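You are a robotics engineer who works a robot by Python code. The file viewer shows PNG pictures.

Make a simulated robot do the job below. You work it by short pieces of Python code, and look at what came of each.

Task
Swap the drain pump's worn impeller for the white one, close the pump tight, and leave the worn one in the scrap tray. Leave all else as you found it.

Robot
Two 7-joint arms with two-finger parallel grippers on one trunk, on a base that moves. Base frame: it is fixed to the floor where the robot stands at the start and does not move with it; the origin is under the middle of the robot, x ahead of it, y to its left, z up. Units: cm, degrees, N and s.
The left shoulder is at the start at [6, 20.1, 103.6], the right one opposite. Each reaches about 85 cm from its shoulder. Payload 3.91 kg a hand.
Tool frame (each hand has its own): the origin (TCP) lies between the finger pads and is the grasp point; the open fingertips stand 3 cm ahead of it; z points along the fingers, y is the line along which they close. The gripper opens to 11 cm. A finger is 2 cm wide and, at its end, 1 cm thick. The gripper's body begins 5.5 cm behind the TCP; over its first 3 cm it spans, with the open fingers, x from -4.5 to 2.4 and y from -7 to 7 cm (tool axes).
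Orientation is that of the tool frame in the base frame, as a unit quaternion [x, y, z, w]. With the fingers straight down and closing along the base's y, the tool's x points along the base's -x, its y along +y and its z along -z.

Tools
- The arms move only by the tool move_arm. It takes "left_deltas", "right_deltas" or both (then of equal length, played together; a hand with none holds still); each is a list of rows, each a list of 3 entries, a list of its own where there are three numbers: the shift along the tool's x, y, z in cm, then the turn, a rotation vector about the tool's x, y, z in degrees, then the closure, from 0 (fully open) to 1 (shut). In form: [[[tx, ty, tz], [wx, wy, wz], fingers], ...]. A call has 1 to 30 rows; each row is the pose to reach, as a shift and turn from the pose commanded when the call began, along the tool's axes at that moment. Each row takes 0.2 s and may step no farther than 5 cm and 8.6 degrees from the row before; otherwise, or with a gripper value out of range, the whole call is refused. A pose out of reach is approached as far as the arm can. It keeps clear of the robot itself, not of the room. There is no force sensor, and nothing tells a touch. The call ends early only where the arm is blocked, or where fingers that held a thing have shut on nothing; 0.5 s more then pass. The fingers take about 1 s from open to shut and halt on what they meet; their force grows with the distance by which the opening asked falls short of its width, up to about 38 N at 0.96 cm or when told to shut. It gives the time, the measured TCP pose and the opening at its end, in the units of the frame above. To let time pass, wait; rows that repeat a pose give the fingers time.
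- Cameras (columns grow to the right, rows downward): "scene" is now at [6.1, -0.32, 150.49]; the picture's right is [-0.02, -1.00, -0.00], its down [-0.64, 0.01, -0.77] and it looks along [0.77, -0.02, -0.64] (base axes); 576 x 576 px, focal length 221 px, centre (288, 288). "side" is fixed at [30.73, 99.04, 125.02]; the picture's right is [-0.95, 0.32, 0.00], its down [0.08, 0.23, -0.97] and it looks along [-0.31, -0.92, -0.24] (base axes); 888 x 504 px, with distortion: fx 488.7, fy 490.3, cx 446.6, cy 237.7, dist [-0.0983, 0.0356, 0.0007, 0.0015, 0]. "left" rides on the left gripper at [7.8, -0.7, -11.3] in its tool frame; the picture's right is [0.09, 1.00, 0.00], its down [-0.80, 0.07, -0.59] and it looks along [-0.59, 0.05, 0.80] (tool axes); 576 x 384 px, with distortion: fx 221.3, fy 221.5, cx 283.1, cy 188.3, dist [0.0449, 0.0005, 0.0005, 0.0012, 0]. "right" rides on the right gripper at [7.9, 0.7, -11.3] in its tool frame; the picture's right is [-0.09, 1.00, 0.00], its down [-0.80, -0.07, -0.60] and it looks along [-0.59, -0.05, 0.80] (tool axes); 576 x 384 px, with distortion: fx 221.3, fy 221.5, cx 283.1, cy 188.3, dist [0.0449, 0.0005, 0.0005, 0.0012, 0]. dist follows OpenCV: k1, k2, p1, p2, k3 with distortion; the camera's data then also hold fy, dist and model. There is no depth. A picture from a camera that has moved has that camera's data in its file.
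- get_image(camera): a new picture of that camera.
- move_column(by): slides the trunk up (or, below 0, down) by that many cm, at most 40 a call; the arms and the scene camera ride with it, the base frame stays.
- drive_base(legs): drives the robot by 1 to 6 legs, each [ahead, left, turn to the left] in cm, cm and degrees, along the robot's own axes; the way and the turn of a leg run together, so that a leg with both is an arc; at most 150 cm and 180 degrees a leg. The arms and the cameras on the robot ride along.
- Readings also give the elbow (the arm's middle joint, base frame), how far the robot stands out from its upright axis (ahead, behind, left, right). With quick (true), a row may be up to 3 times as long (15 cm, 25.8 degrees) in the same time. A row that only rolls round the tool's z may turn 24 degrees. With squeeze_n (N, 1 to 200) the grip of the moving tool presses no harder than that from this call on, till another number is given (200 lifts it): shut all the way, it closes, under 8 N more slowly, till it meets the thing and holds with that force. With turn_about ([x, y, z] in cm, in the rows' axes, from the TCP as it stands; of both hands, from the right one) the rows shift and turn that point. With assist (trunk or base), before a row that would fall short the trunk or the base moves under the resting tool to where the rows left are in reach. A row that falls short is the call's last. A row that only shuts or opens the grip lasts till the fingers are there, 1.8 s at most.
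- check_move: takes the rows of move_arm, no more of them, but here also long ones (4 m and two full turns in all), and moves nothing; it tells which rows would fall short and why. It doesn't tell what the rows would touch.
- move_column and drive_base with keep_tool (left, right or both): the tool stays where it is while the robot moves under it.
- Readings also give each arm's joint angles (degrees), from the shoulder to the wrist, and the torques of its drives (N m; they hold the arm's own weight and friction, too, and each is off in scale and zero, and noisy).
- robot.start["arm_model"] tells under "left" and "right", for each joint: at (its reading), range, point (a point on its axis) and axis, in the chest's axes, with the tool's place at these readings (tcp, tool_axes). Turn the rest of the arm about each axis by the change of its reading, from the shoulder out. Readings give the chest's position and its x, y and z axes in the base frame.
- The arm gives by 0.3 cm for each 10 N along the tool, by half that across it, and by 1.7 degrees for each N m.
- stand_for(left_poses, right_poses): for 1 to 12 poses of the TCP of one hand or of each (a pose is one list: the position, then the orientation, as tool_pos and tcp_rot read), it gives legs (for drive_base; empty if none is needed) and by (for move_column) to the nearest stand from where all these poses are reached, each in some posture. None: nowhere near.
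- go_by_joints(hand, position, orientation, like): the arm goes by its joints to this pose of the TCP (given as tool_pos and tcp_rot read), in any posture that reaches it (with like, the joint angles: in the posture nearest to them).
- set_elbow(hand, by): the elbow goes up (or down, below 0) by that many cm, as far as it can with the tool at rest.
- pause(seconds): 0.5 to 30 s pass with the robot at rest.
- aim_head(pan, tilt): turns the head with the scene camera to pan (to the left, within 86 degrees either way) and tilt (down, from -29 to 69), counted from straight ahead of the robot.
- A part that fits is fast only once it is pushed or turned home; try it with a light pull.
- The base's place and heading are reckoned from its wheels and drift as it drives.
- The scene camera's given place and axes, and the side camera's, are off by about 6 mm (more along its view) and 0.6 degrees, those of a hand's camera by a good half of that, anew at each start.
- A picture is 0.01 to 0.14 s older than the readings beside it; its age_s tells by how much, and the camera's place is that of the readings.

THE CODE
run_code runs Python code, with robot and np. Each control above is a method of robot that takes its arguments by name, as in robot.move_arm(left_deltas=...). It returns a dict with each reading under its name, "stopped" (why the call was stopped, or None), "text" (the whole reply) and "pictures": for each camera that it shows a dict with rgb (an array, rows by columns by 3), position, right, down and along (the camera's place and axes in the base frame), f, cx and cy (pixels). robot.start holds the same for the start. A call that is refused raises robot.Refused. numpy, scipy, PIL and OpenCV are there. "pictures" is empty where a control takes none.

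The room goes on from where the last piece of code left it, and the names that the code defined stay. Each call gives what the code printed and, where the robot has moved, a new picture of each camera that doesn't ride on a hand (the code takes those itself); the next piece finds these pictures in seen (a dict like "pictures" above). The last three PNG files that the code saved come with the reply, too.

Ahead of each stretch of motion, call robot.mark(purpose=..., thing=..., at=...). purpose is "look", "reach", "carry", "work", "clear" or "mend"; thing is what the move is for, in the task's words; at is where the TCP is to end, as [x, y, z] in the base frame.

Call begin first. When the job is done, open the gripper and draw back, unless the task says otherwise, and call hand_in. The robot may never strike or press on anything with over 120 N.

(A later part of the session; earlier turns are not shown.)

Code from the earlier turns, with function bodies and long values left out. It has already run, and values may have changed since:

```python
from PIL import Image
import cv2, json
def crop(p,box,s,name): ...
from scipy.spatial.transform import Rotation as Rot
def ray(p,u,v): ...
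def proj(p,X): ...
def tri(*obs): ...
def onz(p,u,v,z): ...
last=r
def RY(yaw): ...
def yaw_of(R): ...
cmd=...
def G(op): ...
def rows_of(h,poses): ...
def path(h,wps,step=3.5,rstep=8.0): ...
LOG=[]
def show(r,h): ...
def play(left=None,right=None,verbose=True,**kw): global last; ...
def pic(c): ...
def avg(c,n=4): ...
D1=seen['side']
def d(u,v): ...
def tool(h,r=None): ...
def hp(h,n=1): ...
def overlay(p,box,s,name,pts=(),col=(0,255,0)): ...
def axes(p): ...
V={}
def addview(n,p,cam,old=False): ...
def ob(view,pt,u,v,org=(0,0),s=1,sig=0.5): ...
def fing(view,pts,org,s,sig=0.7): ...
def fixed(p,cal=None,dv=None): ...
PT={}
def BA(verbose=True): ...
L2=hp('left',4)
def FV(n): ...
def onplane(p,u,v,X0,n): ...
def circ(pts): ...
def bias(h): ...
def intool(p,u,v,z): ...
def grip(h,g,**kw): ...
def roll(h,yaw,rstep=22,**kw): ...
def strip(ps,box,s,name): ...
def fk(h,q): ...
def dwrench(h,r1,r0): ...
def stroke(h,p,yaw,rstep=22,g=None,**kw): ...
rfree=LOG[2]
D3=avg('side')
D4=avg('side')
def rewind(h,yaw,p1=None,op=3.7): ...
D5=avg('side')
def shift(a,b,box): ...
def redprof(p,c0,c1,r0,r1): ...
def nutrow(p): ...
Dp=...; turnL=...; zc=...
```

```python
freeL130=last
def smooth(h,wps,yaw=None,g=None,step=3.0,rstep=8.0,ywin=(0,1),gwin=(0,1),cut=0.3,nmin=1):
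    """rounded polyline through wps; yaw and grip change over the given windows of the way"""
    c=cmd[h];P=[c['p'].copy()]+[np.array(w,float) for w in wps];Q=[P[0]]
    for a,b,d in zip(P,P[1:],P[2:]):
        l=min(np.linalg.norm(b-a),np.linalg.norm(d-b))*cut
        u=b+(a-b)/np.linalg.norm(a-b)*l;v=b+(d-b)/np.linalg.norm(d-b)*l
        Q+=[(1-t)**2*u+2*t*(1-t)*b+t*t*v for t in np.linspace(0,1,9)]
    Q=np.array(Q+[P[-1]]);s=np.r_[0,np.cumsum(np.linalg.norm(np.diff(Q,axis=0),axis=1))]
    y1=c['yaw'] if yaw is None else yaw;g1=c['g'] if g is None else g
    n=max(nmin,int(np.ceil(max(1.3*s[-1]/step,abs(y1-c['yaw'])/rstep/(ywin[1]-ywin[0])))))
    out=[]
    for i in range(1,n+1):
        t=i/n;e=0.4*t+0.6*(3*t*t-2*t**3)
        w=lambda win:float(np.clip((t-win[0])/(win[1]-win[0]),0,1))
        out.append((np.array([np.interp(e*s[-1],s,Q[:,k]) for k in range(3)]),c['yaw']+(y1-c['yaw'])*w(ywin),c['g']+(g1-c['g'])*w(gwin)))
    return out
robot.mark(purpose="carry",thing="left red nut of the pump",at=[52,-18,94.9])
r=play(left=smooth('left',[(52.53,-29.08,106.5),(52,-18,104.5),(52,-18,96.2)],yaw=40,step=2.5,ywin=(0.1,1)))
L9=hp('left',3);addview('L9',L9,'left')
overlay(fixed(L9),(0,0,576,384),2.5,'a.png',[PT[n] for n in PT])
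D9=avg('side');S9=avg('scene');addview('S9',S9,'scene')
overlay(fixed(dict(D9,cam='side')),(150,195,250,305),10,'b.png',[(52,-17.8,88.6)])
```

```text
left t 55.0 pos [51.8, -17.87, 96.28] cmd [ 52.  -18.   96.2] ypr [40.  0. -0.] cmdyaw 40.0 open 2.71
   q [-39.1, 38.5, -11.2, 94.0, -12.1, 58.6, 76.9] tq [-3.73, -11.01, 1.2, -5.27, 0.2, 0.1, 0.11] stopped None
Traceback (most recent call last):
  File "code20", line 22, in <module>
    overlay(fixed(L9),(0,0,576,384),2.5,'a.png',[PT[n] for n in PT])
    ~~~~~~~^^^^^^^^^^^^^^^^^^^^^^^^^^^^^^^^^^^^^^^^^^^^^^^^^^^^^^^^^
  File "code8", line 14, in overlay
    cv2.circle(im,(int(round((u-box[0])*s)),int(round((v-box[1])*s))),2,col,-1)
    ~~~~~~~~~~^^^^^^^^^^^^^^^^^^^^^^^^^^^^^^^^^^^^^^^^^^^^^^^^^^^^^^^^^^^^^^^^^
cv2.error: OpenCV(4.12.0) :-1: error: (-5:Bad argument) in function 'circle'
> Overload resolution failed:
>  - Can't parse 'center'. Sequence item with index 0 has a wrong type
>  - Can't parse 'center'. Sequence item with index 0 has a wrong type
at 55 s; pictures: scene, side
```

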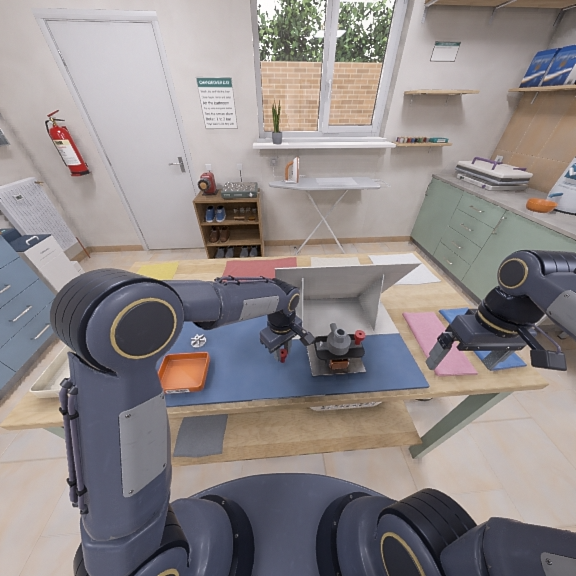

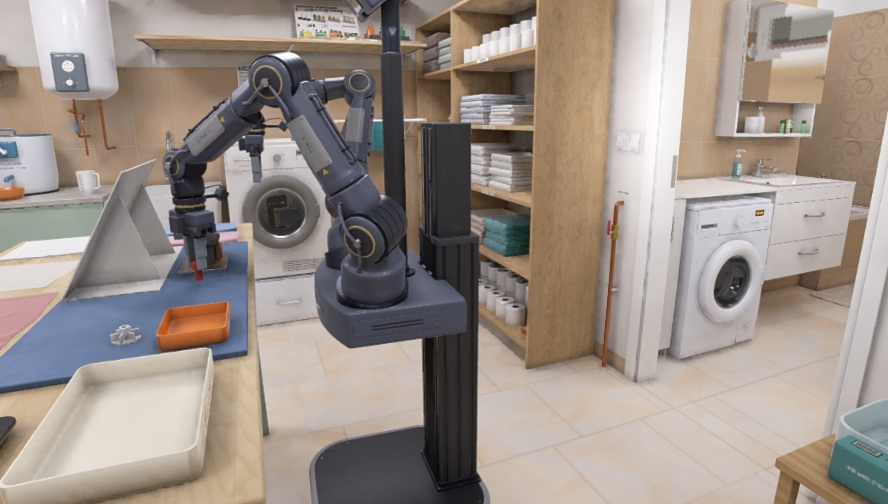

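```python
def overlay(p,box,s,name,pts=(),col=(0,255,0),rad=2):
    im=Image.fromarray(p['rgb']).crop(box);im=np.array(im.resize((int(im.width*s),int(im.height*s)),Image.BICUBIC))
    if len(pts):
        for u,v in proj(p,np.array(pts)):
            if abs(u)<2000 and abs(v)<2000: cv2.circle(im,(int(round((u-box[0])*s)),int(round((v-box[1])*s))),rad,col,-1)
    Image.fromarray(im).save(name)
overlay(fixed(L9),(0,0,576,260),3,'a.png',[PT[n] for n in PT])
D9=avg('side');S9=avg('scene');addview('S9',S9,'scene')
overlay(fixed(dict(D9,cam='side')),(150,195,250,305),10,'b.png',[(51.9,-17.8,88.6),(51.9,-17.8,90.05)])
overlay(fixed(S9),(130,280,440,420),5,'c.png',[PT[n] for n in PT]+[(51.9,-17.8,88.6),(51.9,-17.8,90.05)])
```

```text
at 55 s; pictures: a.png, b.png, c.png
```

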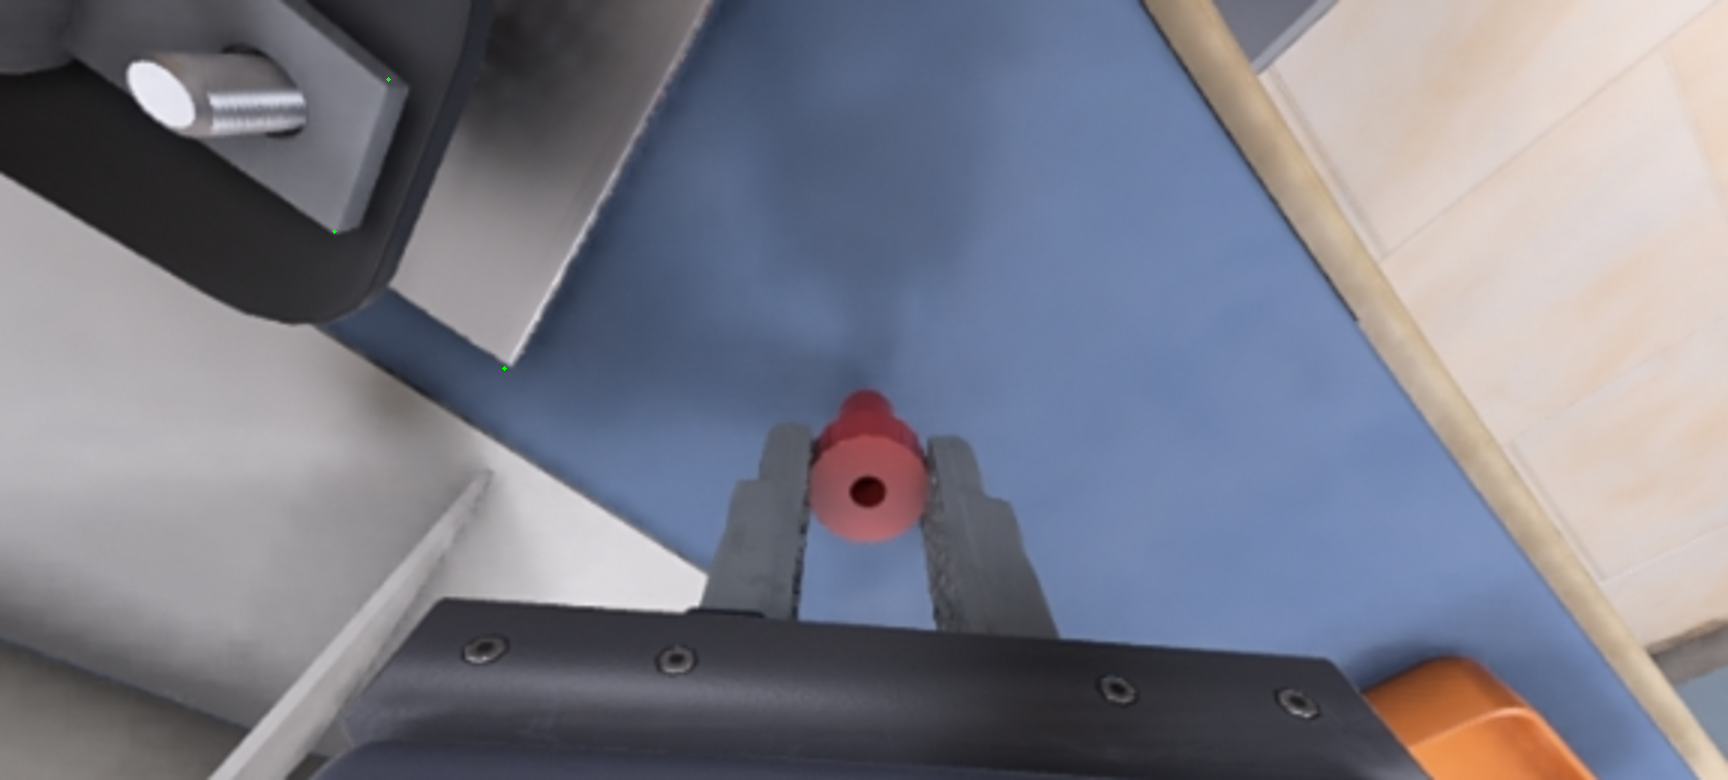

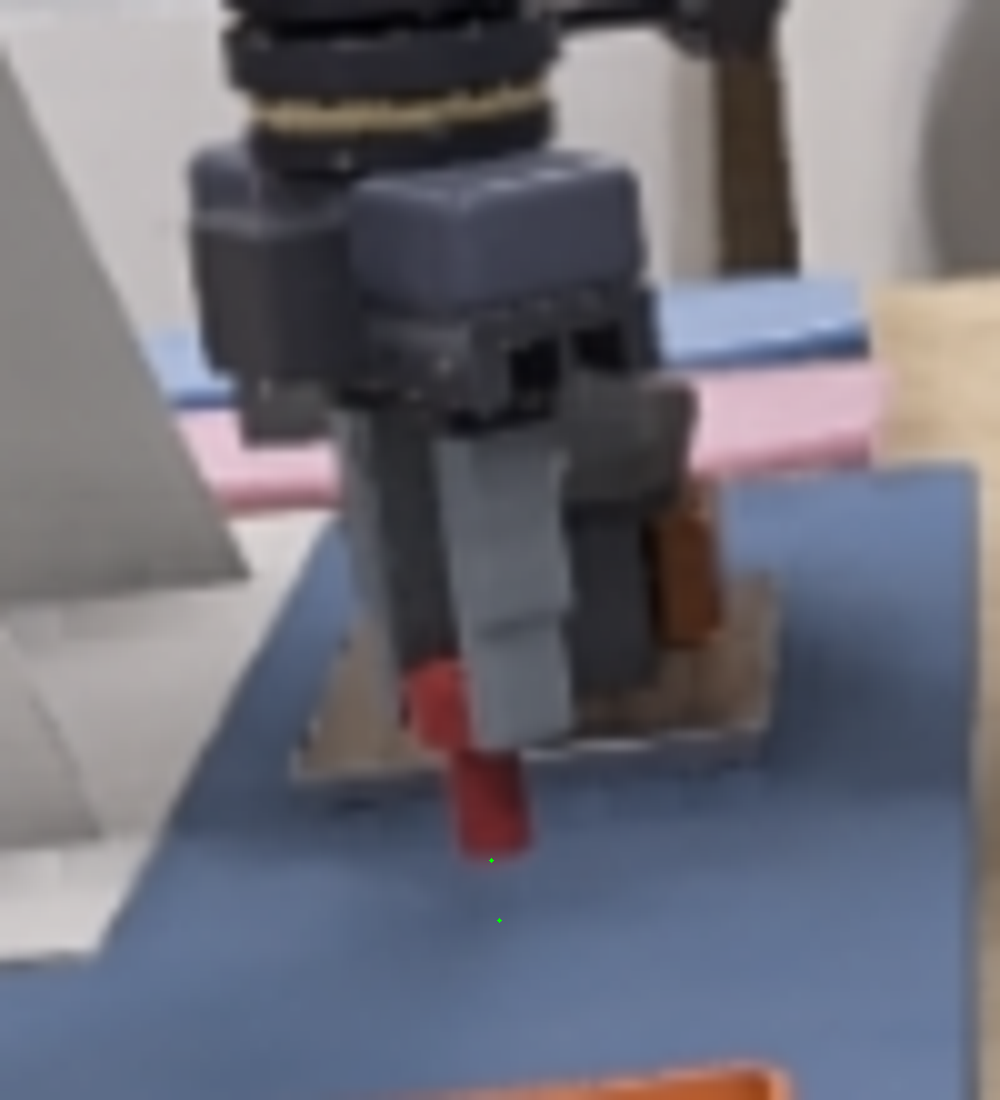

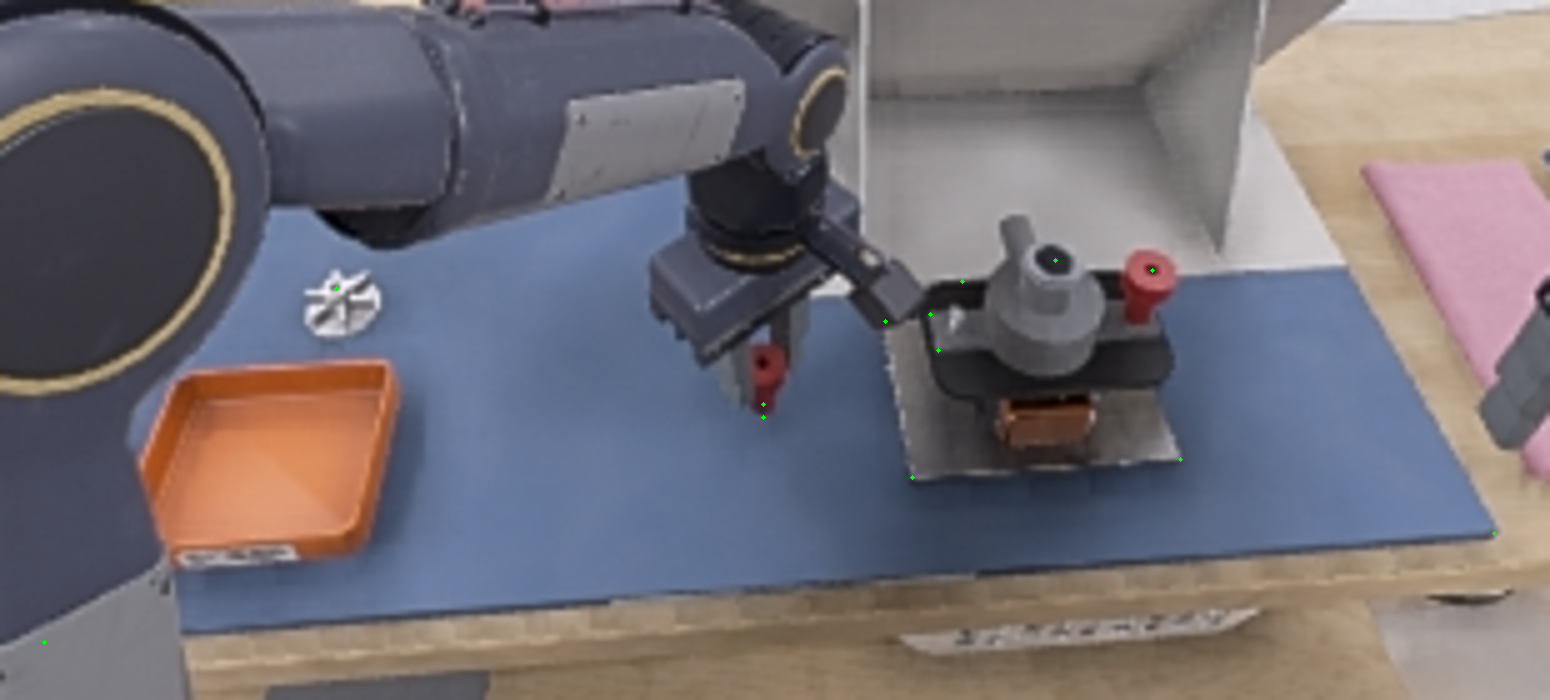

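```python
for pt,(u,v) in dict(pBL=(511,366),eBL=(337,232),eFL=(392,78)).items(): ob('L9',pt,u,v,(0,0),3,0.6)
BA()
al=np.radians(3.55);ex=np.array([np.cos(al),np.sin(al),0])
for z in(88.3,88.6,88.9,89.2,89.5):
    f=lambda n,u,v:round(float(onz(FV(n),u,v,z)@ex),2)
    print(z,'mat edge',f('L9',1141/3,2/3),f('L9',1356/3,322/3),f('L9',1680/3,765/3),f('L1',386/2,20/2),f('L1',421/2,300/2),f('L2',190+100/6,60+500/6),f('D',150+976/10,195+700/10),
      '| stand',f('L9',400/3,379/3),f('L9',700/3,570/3),f('L1',745/2,28/2),f('L1',683/2,265/2),f('S9',130+1250/5,280+272/5),f('D',150+200/10,195+765/10))
```

```text
res L0 inlet [1.61 0.31]
  fin L1 [ 1.    -2.735  3.   ] [1.07 0.22]
  world D [ 52.95 -29.48 104.59] [ 0.25 -1.22]
left [-0.18 -0.29 -0.23  0.63  0.34  0.1 ]
right [-0.02 -0.32  0.47  0.47 -0.08  0.02]
scene [-0.16 -0.4  -0.48  0.01 -0.21  0.39]
side [-0.42 -0.38  0.14 -0.41 -0.19  0.1 ]
odo [ 0.06  0.07 -0.09]
eBL [ 53.62 -27.69  96.48] [0.04 0.05 0.1 ]
eFL [ 51.18 -27.89  96.4 ] [0.04 0.05 0.11]
imp [59.77 10.14 91.46] [0.18 0.2  0.21]
inlet [ 52.81 -33.99 102.21] [0.06 0.11 0.13]
mFL [39.11 19.86 88.64] [0.17 0.2  0.25]
mFR [ 44.02 -59.25  88.58] [0.15 0.14 0.25]
nutL [ 52.48 -28.97 100.9 ] [0.04 0.05 0.09]
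nutR [ 53.12 -39.65 100.9 ] [0.07 0.11 0.12]
pBL [ 57.67 -25.65  90.17] [0.08 0.06 0.15]
pFL [ 46.88 -26.4   90.25] [0.05 0.05 0.12]
pFR [ 47.88 -42.16  90.15] [0.13 0.14 0.18]
sR [ 66.73 -57.83 115.38] [0.34 0.53 0.28]
88.3 mat edge 40.19 40.23 40.46 39.88 39.92 39.7 40.12 | stand 59.68 59.73 59.06 59.13 59.53 59.39
88.6 mat edge 40.26 40.29 40.53 39.98 40.02 39.87 40.09 | stand 59.46 59.51 58.98 59.05 59.3 59.21
88.9 mat edge 40.33 40.37 40.6 40.08 40.12 40.05 40.06 | stand 59.23 59.27 58.88 58.96 59.07 59.01
89.2 mat edge 40.41 40.45 40.67 40.18 40.21 40.24 40.03 | stand 59.01 59.05 58.79 58.87 58.85 58.83
89.5 mat edge 40.48 40.51 40.74 40.28 40.31 40.42 40.0 | stand 58.78 58.82 58.71 58.78 58.62 58.64
at 55 s; pictures: none, as the robot has not moved
```

```python
def down_to(h,z,step=0.5,**kw):
    p=cmd[h]['p'].copy();p[2]=z;return play(**{h:path(h,[(p,None,None,step)])},**kw)
rb=last
for z in (95.2,94.95,94.7):
    r=down_to('left',z);w=dwrench('left',r,rb);print(w)
    if w[2]<-3: break
La=hp('left',2);strip([L9,La],(220,90,360,220),6,'a.png')
```

```text
left t 55.8 pos [51.89, -17.65, 95.22] cmd [ 52.  -18.   95.2] ypr [40.2  0.  -0. ] cmdyaw 40.0 open 2.71
   q [-38.8, 39.4, -11.3, 94.5, -12.1, 57.1, 77.0] tq [-3.63, -12.03, 1.36, -4.64, 0.12, -0.05, 0.09] stopped None
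[-4.43  2.83  0.42 -0.62 -1.07 -0.02]
left t 56.3 pos [51.93, -17.78, 95.03] cmd [ 52.   -18.    94.95] ypr [40.2  0.  -0. ] cmdyaw 40.0 open 2.71
   q [-38.7, 39.5, -11.3, 94.7, -12.2, 56.8, 77.0] tq [-3.28, -11.41, 1.35, -4.72, 0.11, -0.04, 0.06] stopped None
[-2.55  2.01 -0.6  -0.46 -0.67 -0.05]
left t 56.7 pos [51.9, -17.68, 95.04] cmd [ 52.  -18.   94.7] ypr [40.2  0.  -0. ] cmdyaw 40.0 open 2.71
   q [-38.7, 39.6, -11.3, 94.8, -12.2, 56.5, 77.0] tq [-2.53, -8.1, 0.84, -3.06, 0.08, -0.25, 0.1] stopped None
[-1.52  1.02 -8.83 -0.33 -0.67 -0.01]
at 57 s; pictures: scene, side, a.png
```

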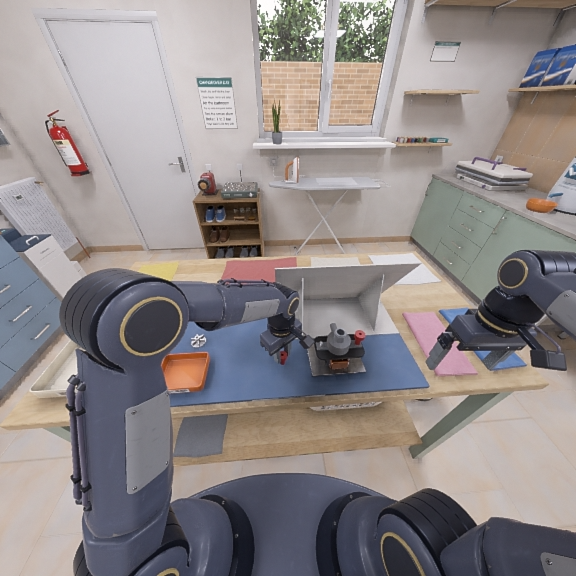

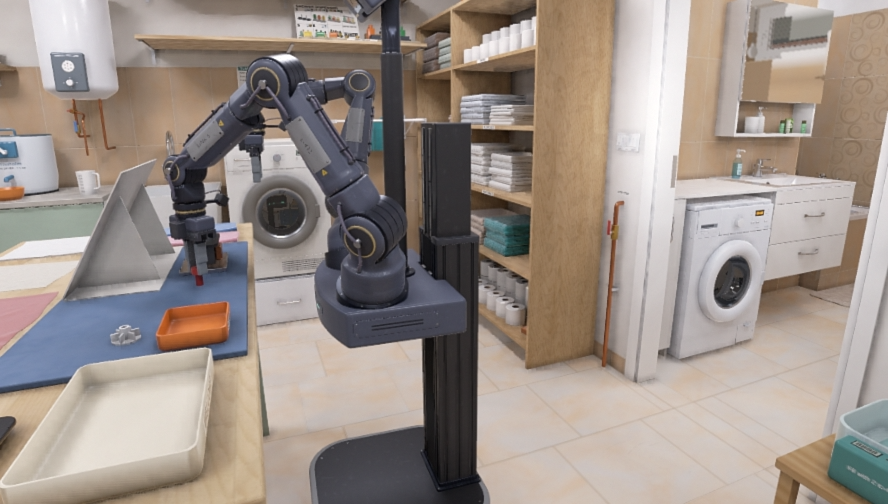

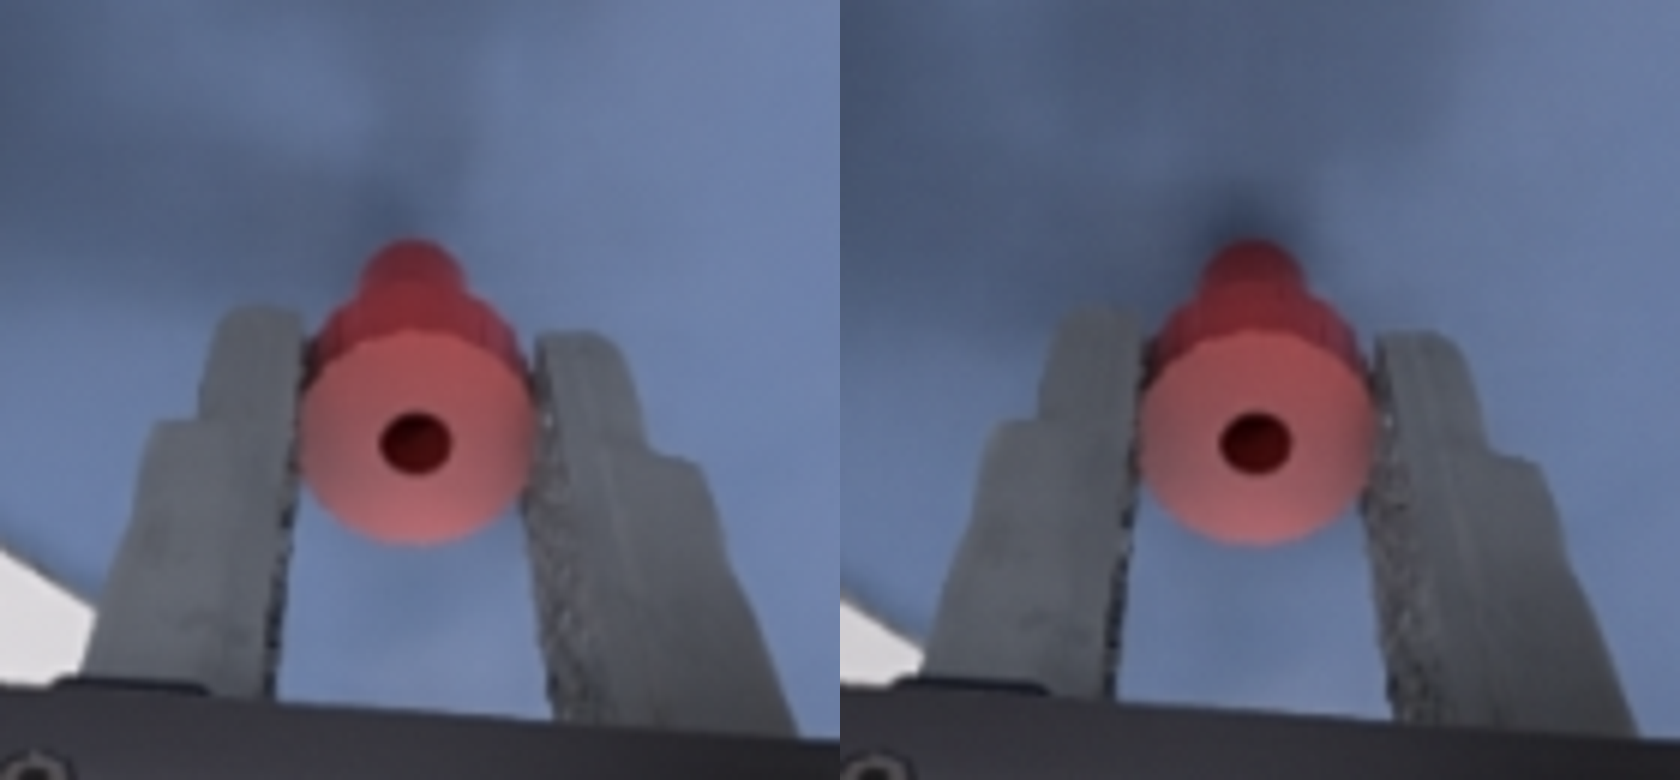

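```python
nutL_park=dict(p=np.array([52,-18,94.93]),yaw=40)
robot.mark(purpose="clear",thing="left red nut of the pump",at=[52,-18,98.5])
play(left=[(np.array([52,-18,94.87]),40,1.0),(np.array([52,-18,94.87]),40,G(5))]+[(np.array([52,-18,z]),40,G(5)) for z in(96.3,98.5)])
La=hp('left',2)
robot.mark(purpose="reach",thing="right red nut of the pump",at=[53.1,-39.65,102.7])
r=play(left=smooth('left',[(52,-18,104),(51,-14,107)],yaw=-86,ywin=(0.0,1)),
       right=smooth('right',[(52,-41,109.5),(53.1,-39.6,105.3)],yaw=-155,g=G(3.9)))
R1=hp('right',4);addview('R1',R1,'right')
overlay(fixed(R1),(130,30,400,230),6,'a.png',[PT[n] for n in PT])
crop(La,(220,90,360,220),4,'b.png')
```

```text
left t 58.5 pos [51.84, -17.83, 98.79] cmd [ 52.  -18.   98.5] ypr [40.1  0.  -0. ] cmdyaw 40 open 4.99
   q [-40.0, 36.7, -11.2, 91.9, -11.8, 62.6, 76.9] tq [-3.14, -10.69, 1.38, -5.19, 0.09, 0.03, 0.05] stopped None
left t 63.6 pos [50.86, -13.73, 107.06] cmd [ 51. -14. 107.] ypr [-85.9   0.1   0.2] cmdyaw -86.0 open 4.99
   q [-20.7, 26.8, 15.6, 88.8, -23.8, 78.6, -43.1] tq [-3.12, -9.94, 2.78, -5.27, 0.09, 0.04, 0.06] stopped None
right t 63.6 pos [53.1, -39.51, 105.45] cmd [ 53.1 -39.6 105.3] ypr [-155.     0.2   -0.2] cmdyaw -155.0 open 3.89
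   q [-24.5, 18.3, -18.7, 92.9, -15.1, 72.7, 166.6] tq [-3.57, -9.01, 1.63, -6.08, -0.04, 0.09, -0.03] stopped None
at 64 s; pictures: scene, side, a.png, b.png
```

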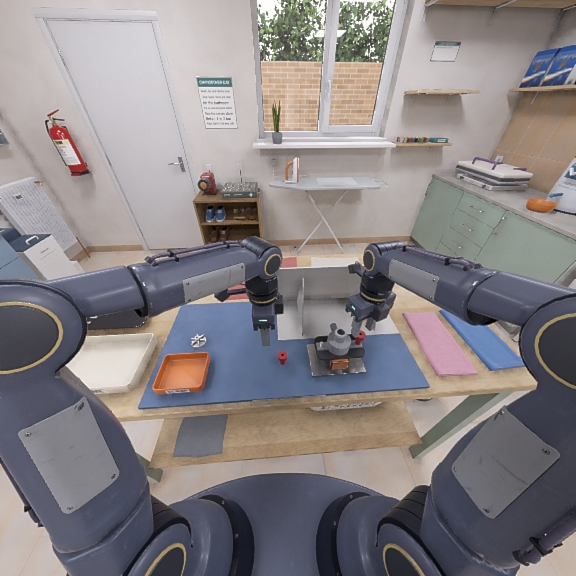

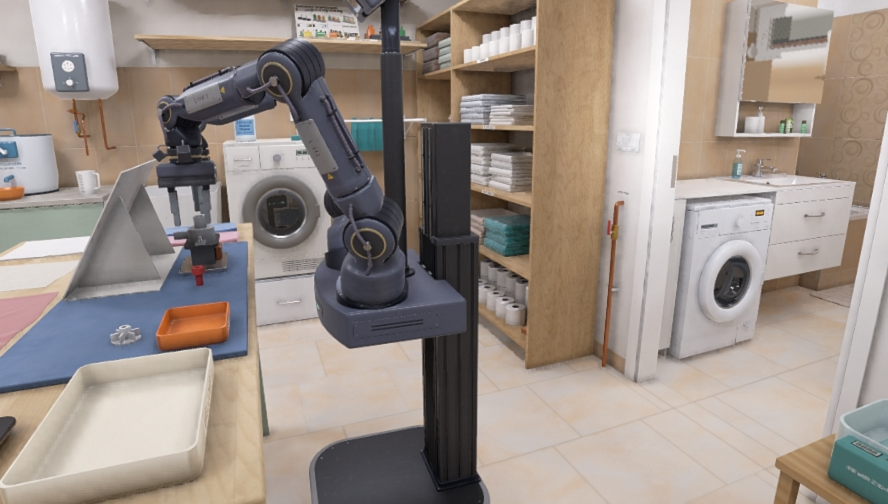

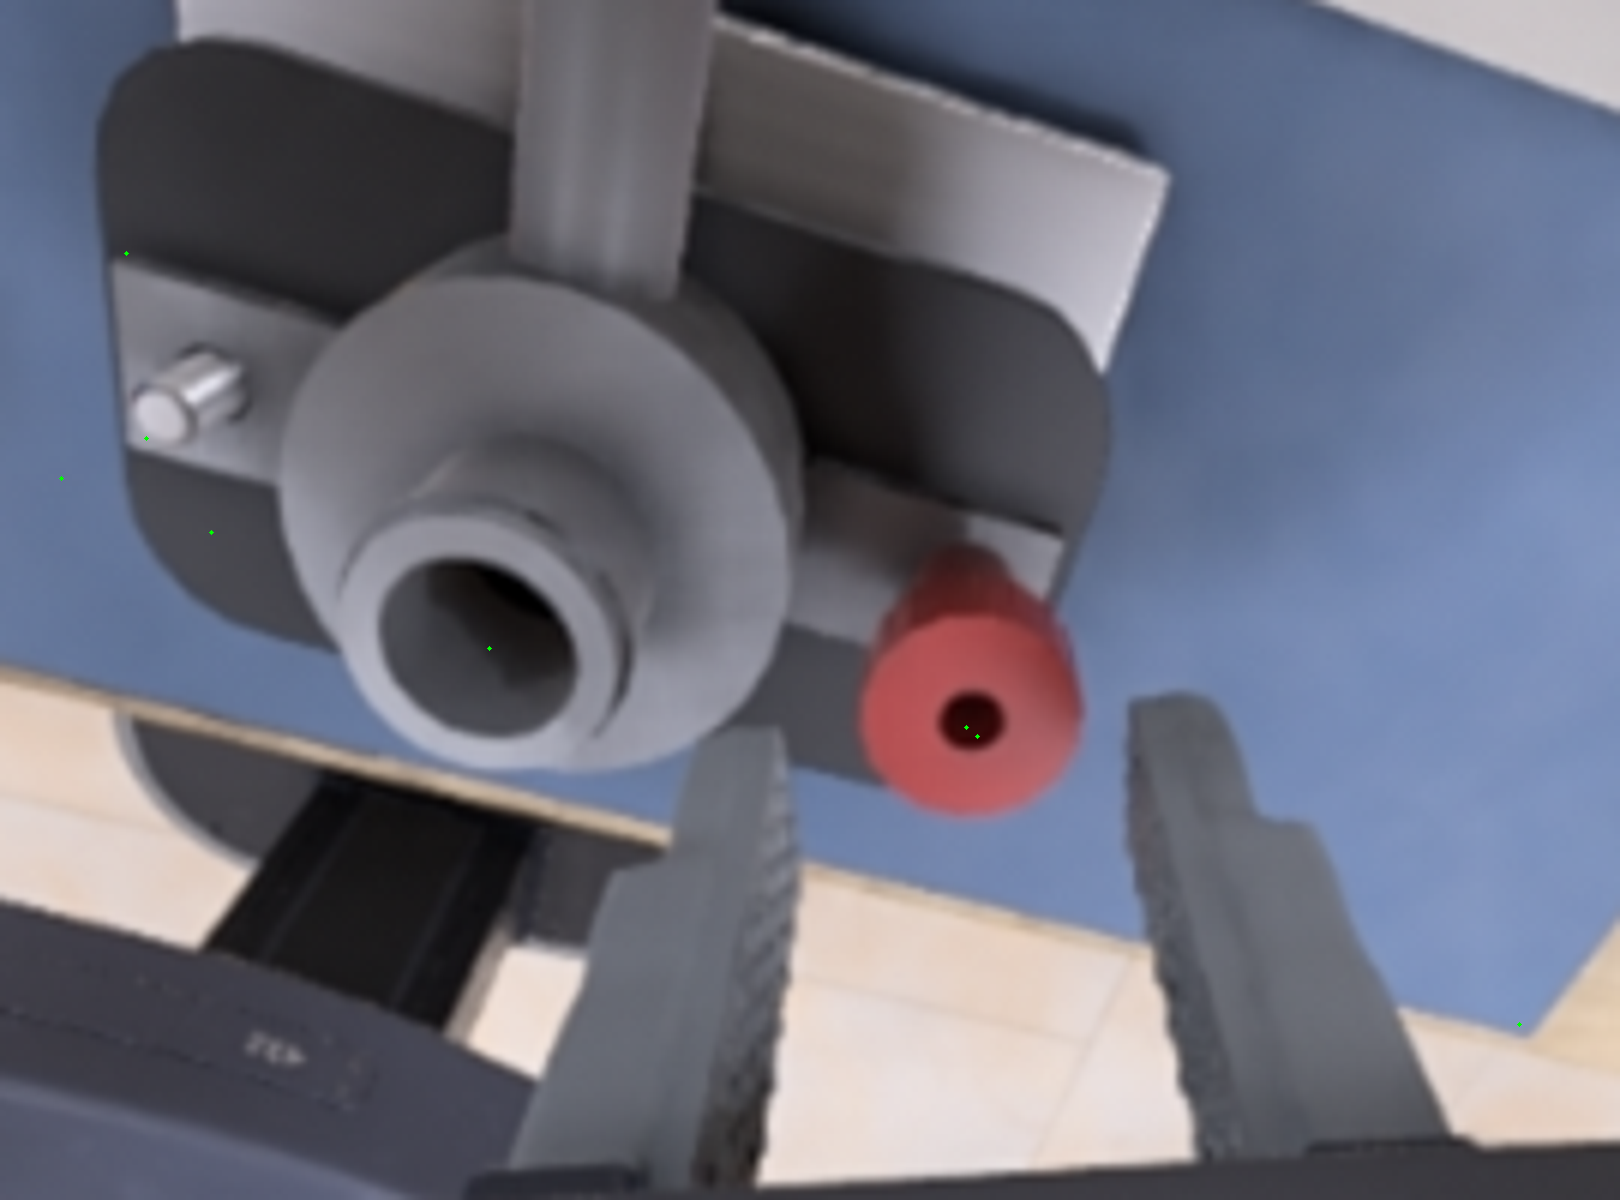

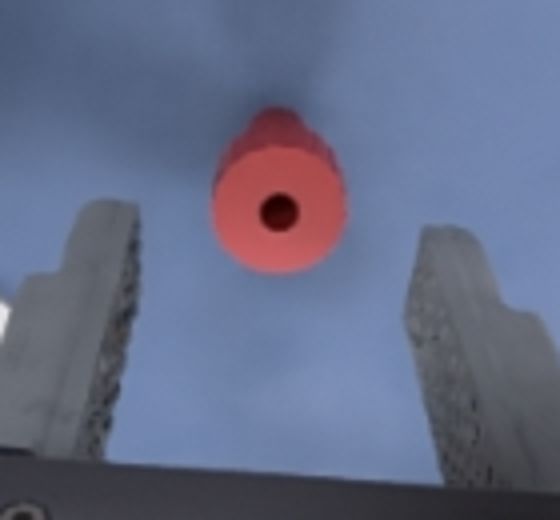

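```python
BIAS={'left':np.array([-0.12,0.22,0.09]),'right':np.array([0.04,0.0,0.07])}
def blend(p):
    if 'cmd' in p and 'T0' not in p:
        p['T0']=p['T'];t,R=p['T'];Rc=RY(p['cmd'][1])
        p['T']=(0.7*(p['cmd'][0]+BIAS[p['h']])+0.3*t,Rot.from_rotvec(0.3*(R*Rc.inv()).as_rotvec())*Rc)
    return p
for n in('L1','L2','L3','L9','R1'): blend(V[n])
_hp=hp
def hp(h,n=1): return blend(_hp(h,n))
for pt,(u,v) in dict(nutR=(972,721),inlet=(480,645),eBL=(112,260),eFL=(130,446),mFR=(1532,1036),studL=(158,416)).items(): ob('R1',pt,u,v,(130,30),6,0.5)
ob('L9','studL',161,94,(0,0),3,0.6)
for pt,(u,v) in dict(nutL=(586,627),pFL=(311,488),eBL=(557,351),eFL=(471,498)).items(): ob('L3',pt,u,v,(190,60),6,0.4)
fing('R1',[(781,726),(803,858),(1130,700),(1128,838)],(130,30),6)
BA()
for z in (4.3,4.5,4.7): print(z,circ([intool(R1,130+u/6,30+v/6,z) for u,v in[(861,718),(972,613),(1084,712),(972,817)]]))
print(circ([intool(L2,190+u/6,60+v/6,L2['T'][0][2]-PT['nutL'][2]) for u,v in[(499,510),(608,412),(719,515),(606,613)]]))
```

```text
res L0 inlet [1.91 0.32]
  res R00 mFR [-0.94  1.26]
  res S0 imp [ 0.2  -1.22]
  fin L1 [ 1.    -2.735  3.   ] [1.16 0.17]
  fin R1 [-1.    -1.945  3.   ] [0.71 1.73]
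  fin R1 [1.    1.945 3.   ] [-1.13 -0.86]
  fin R1 [-1.     1.945  3.   ] [-0.8   1.19]
  world D [ 52.95 -29.48 104.59] [ 0.43 -1.17]
left [-0.16 -0.29 -0.26  0.68  0.31 -0.02]
right [-0.05 -0.29  0.5   0.53 -0.05  0.16]
scene [-0.15 -0.24 -0.5  -0.13 -0.22  0.36]
side [-0.42 -0.28  0.04 -0.47 -0.21  0.11]
odo [ 0.06  0.09 -0.11]
eBL [ 53.66 -27.66  96.54] [0.03 0.03 0.07]
eFL [ 51.22 -27.85  96.5 ] [0.03 0.03 0.08]
imp [59.87 10.04 91.38] [0.17 0.2  0.18]
inlet [ 52.89 -33.98 102.18] [0.05 0.05 0.08]
mFL [39.11 19.89 88.59] [0.17 0.19 0.24]
mFR [ 44.   -59.35  88.73] [0.09 0.11 0.16]
nutL [ 52.51 -28.96 100.86] [0.04 0.04 0.08]
nutR [ 53.21 -39.75 100.75] [0.05 0.06 0.1 ]
pBL [ 57.72 -25.63  90.2 ] [0.07 0.05 0.14]
pFL [ 46.93 -26.44  90.21] [0.05 0.05 0.1 ]
pFR [ 47.91 -42.22  90.13] [0.12 0.13 0.17]
sR [ 66.79 -57.89 115.43] [0.34 0.51 0.27]
studL [ 52.54 -28.91  98.24] [0.04 0.04 0.07]
4.3 (array([0.18, 0.21]), np.float64(1.4), 0.004)
4.5 (array([0.08, 0.21]), np.float64(1.42), 0.005)
4.7 (array([-0.02,  0.21]), np.float64(1.44), 0.005)
(array([0.09, 0.17]), np.float64(1.43), 0.007)
at 64 s; pictures: none, as the robot has not moved
```

```python
NR=np.array([53.17,-39.77,102.55])
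robot.mark(purpose="reach",thing="right red nut of the pump",at=list(NR))
rfR=play(right=path('right',[(NR+[0,0,1.8],None,None,1.2),(NR,None,None,0.9)]))
R2=hp('right',3);addview('R2',R2,'right')
def hole(p,box=(262,135,320,185)):
    a=p['rgb'][box[1]:box[3],box[0]:box[2]].astype(float);g=cv2.GaussianBlur(a[...,0],(0,0),2.0)
    red=cv2.morphologyEx(((a[...,0]-a[...,1])>45).astype(np.uint8),cv2.MORPH_CLOSE,np.ones((15,15),np.uint8))
    red=cv2.erode(red,np.ones((13,13),np.uint8));g[red==0]=999
    y,x=np.unravel_index(g.argmin(),g.shape);Y,X=np.mgrid[:g.shape[0],:g.shape[1]]
    for _ in range(3):
        rr=np.hypot(X-x,Y-y);hi=np.median(a[...,0][(rr>8.5)&(rr<11)]);lo=a[...,0][rr<3].mean()
        w=((hi-a[...,0])/(hi-lo)*2-0.5).clip(0,1)*(rr<9);x=(w*X).sum()/w.sum();y=(w*Y).sum()/w.sum()
    return np.array([box[0]+x+.5,box[1]+y+.5])
uv=hole(R2);e=intool(R2,*uv,1.8);print(uv,e.round(2))
if np.abs(e[:2]).max()<0.17:
    robot.mark(purpose="work",thing="right red nut of the pump",at=list(NR))
    grip('right',1.0)
    r=stroke('right',NR+[0,0,0.15],150);turnR=305
R3=hp('right',3);addview('R3',R3,'right')
strip([R2,R3],(220,90,360,220),6,'a.png')
```

```text
right t 64.6 pos [53.14, -39.72, 102.6] cmd [ 53.17 -39.77 102.55] ypr [-155.     0.2   -0.2] cmdyaw -155.0 open 3.89
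   q [-23.3, 19.8, -19.2, 96.0, -15.0, 67.9, 166.2] tq [-4.14, -8.64, 1.64, -5.45, -0.03, -0.09, 0.05] stopped None
[283.37766695 137.39975676] [ 2.33 -0.22  1.8 ]
at 65 s; pictures: scene, side, a.png
```

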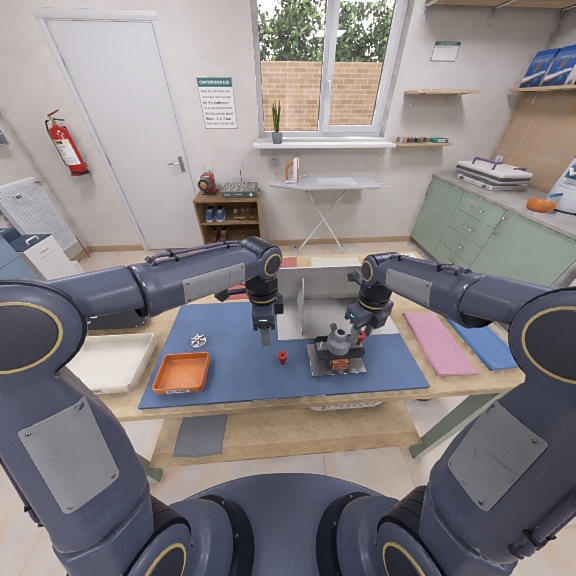

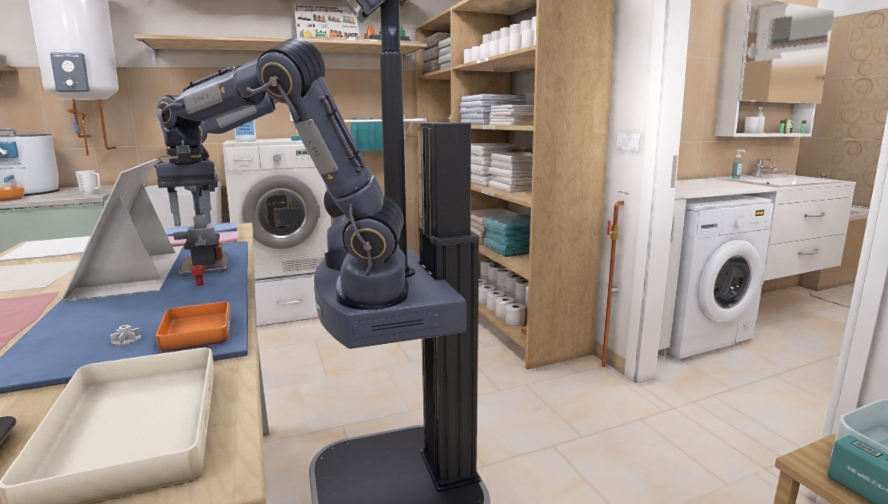

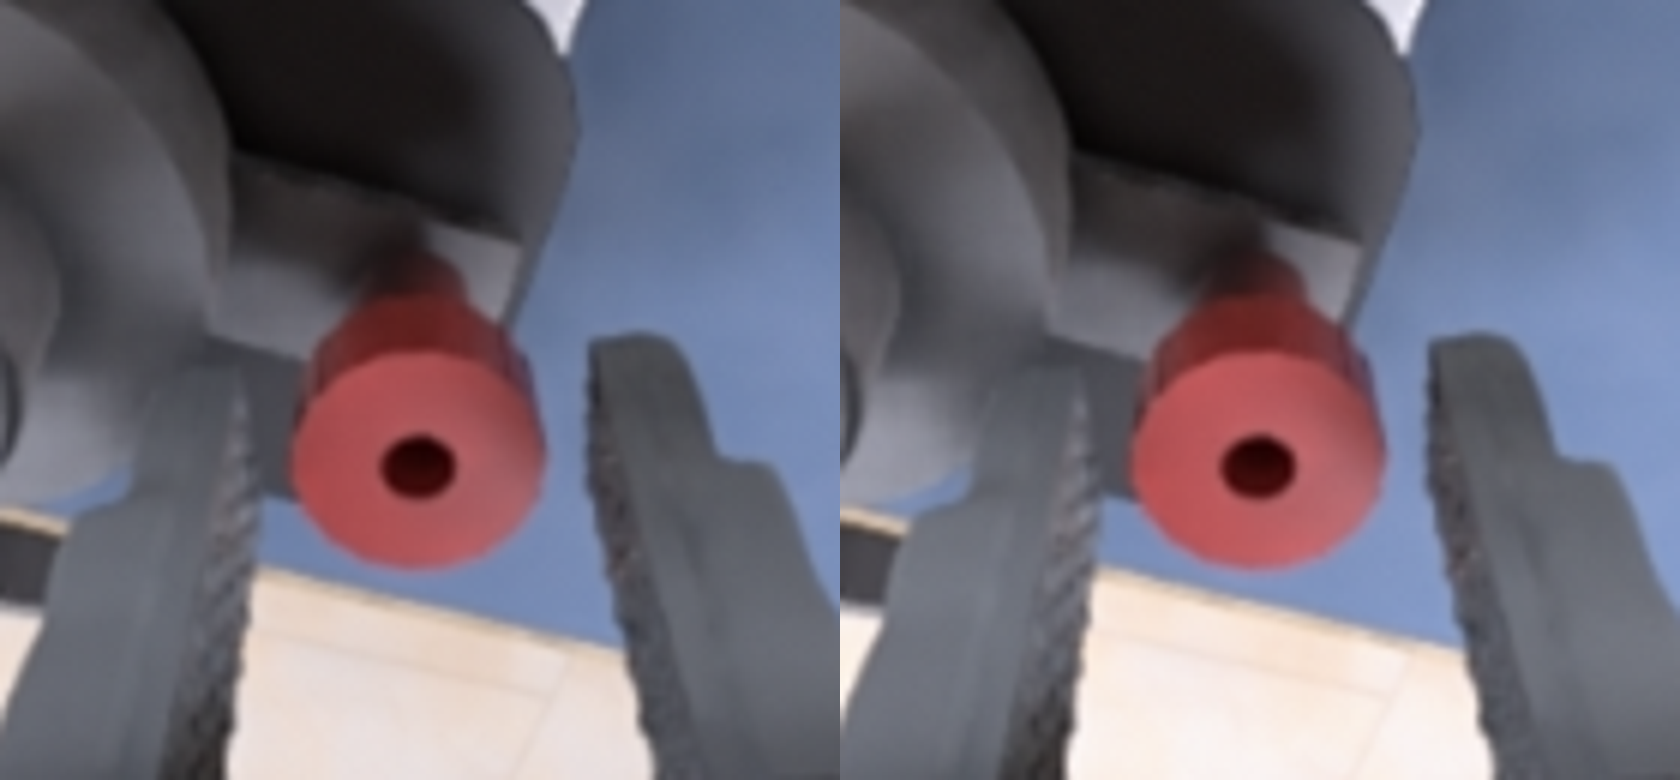

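```python
def hole(p,guess=(289.5,166),rad=6):
    a=p['rgb'][...,0].astype(float);x,y=guess[0]-.5,guess[1]-.5;Y,X=np.mgrid[:a.shape[0],:a.shape[1]]
    for _ in range(8):
        rr=np.hypot(X-x,Y-y);hi=np.median(a[(rr>1.45*rad)&(rr<1.9*rad)]);lo=np.percentile(a[rr<rad],15)
        w=((hi-a)/(hi-lo)*2-0.5).clip(0,1)*(rr<1.6*rad);x=(w*X).sum()/w.sum();y=(w*Y).sum()/w.sum()
    return np.array([x+.5,y+.5])
uv=hole(R2);e=intool(R2,*uv,1.8);print(uv,e.round(2))
assert np.abs(e[:2]).max()<0.17
robot.mark(purpose="work",thing="right red nut of the pump",at=list(NR))
grip('right',1.0)
r=stroke('right',NR+[0,0,0.12],150);turnR=305;rR1=r
R3=hp('right',3);addview('R3',R3,'right');print(hole(R3))
strip([R2,R3],(220,90,360,220),6,'a.png')
overlay(fixed(R3),(130,0,460,230),5,'b.png',[PT[n] for n in PT])
```

```text
[289.80497522 167.83383548] [0.16 0.01 1.8 ]
right t 65.3 pos [53.09, -39.74, 102.62] cmd [ 53.17 -39.77 102.55] ypr [-154.9   -0.2   -0.2] cmdyaw -155.0 open 2.62
   q [-23.4, 19.5, -19.2, 96.4, -15.1, 67.4, 166.3] tq [-3.71, -8.64, 1.55, -5.99, -0.1, -0.16, 0.0] stopped None
right t 68.8 pos [52.84, -39.57, 102.76] cmd [ 53.17 -39.77 102.67] ypr [150.2   0.4   0.2] cmdyaw 150.0 open 2.61
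   q [12.2, 20.3, 26.2, 96.1, -29.5, 73.0, -126.5] tq [-4.04, -11.74, 3.01, -8.42, -1.23, -1.47, -0.07] stopped None
[289.73358431 167.40972527]
at 69 s; pictures: scene, side, a.png, b.png
```

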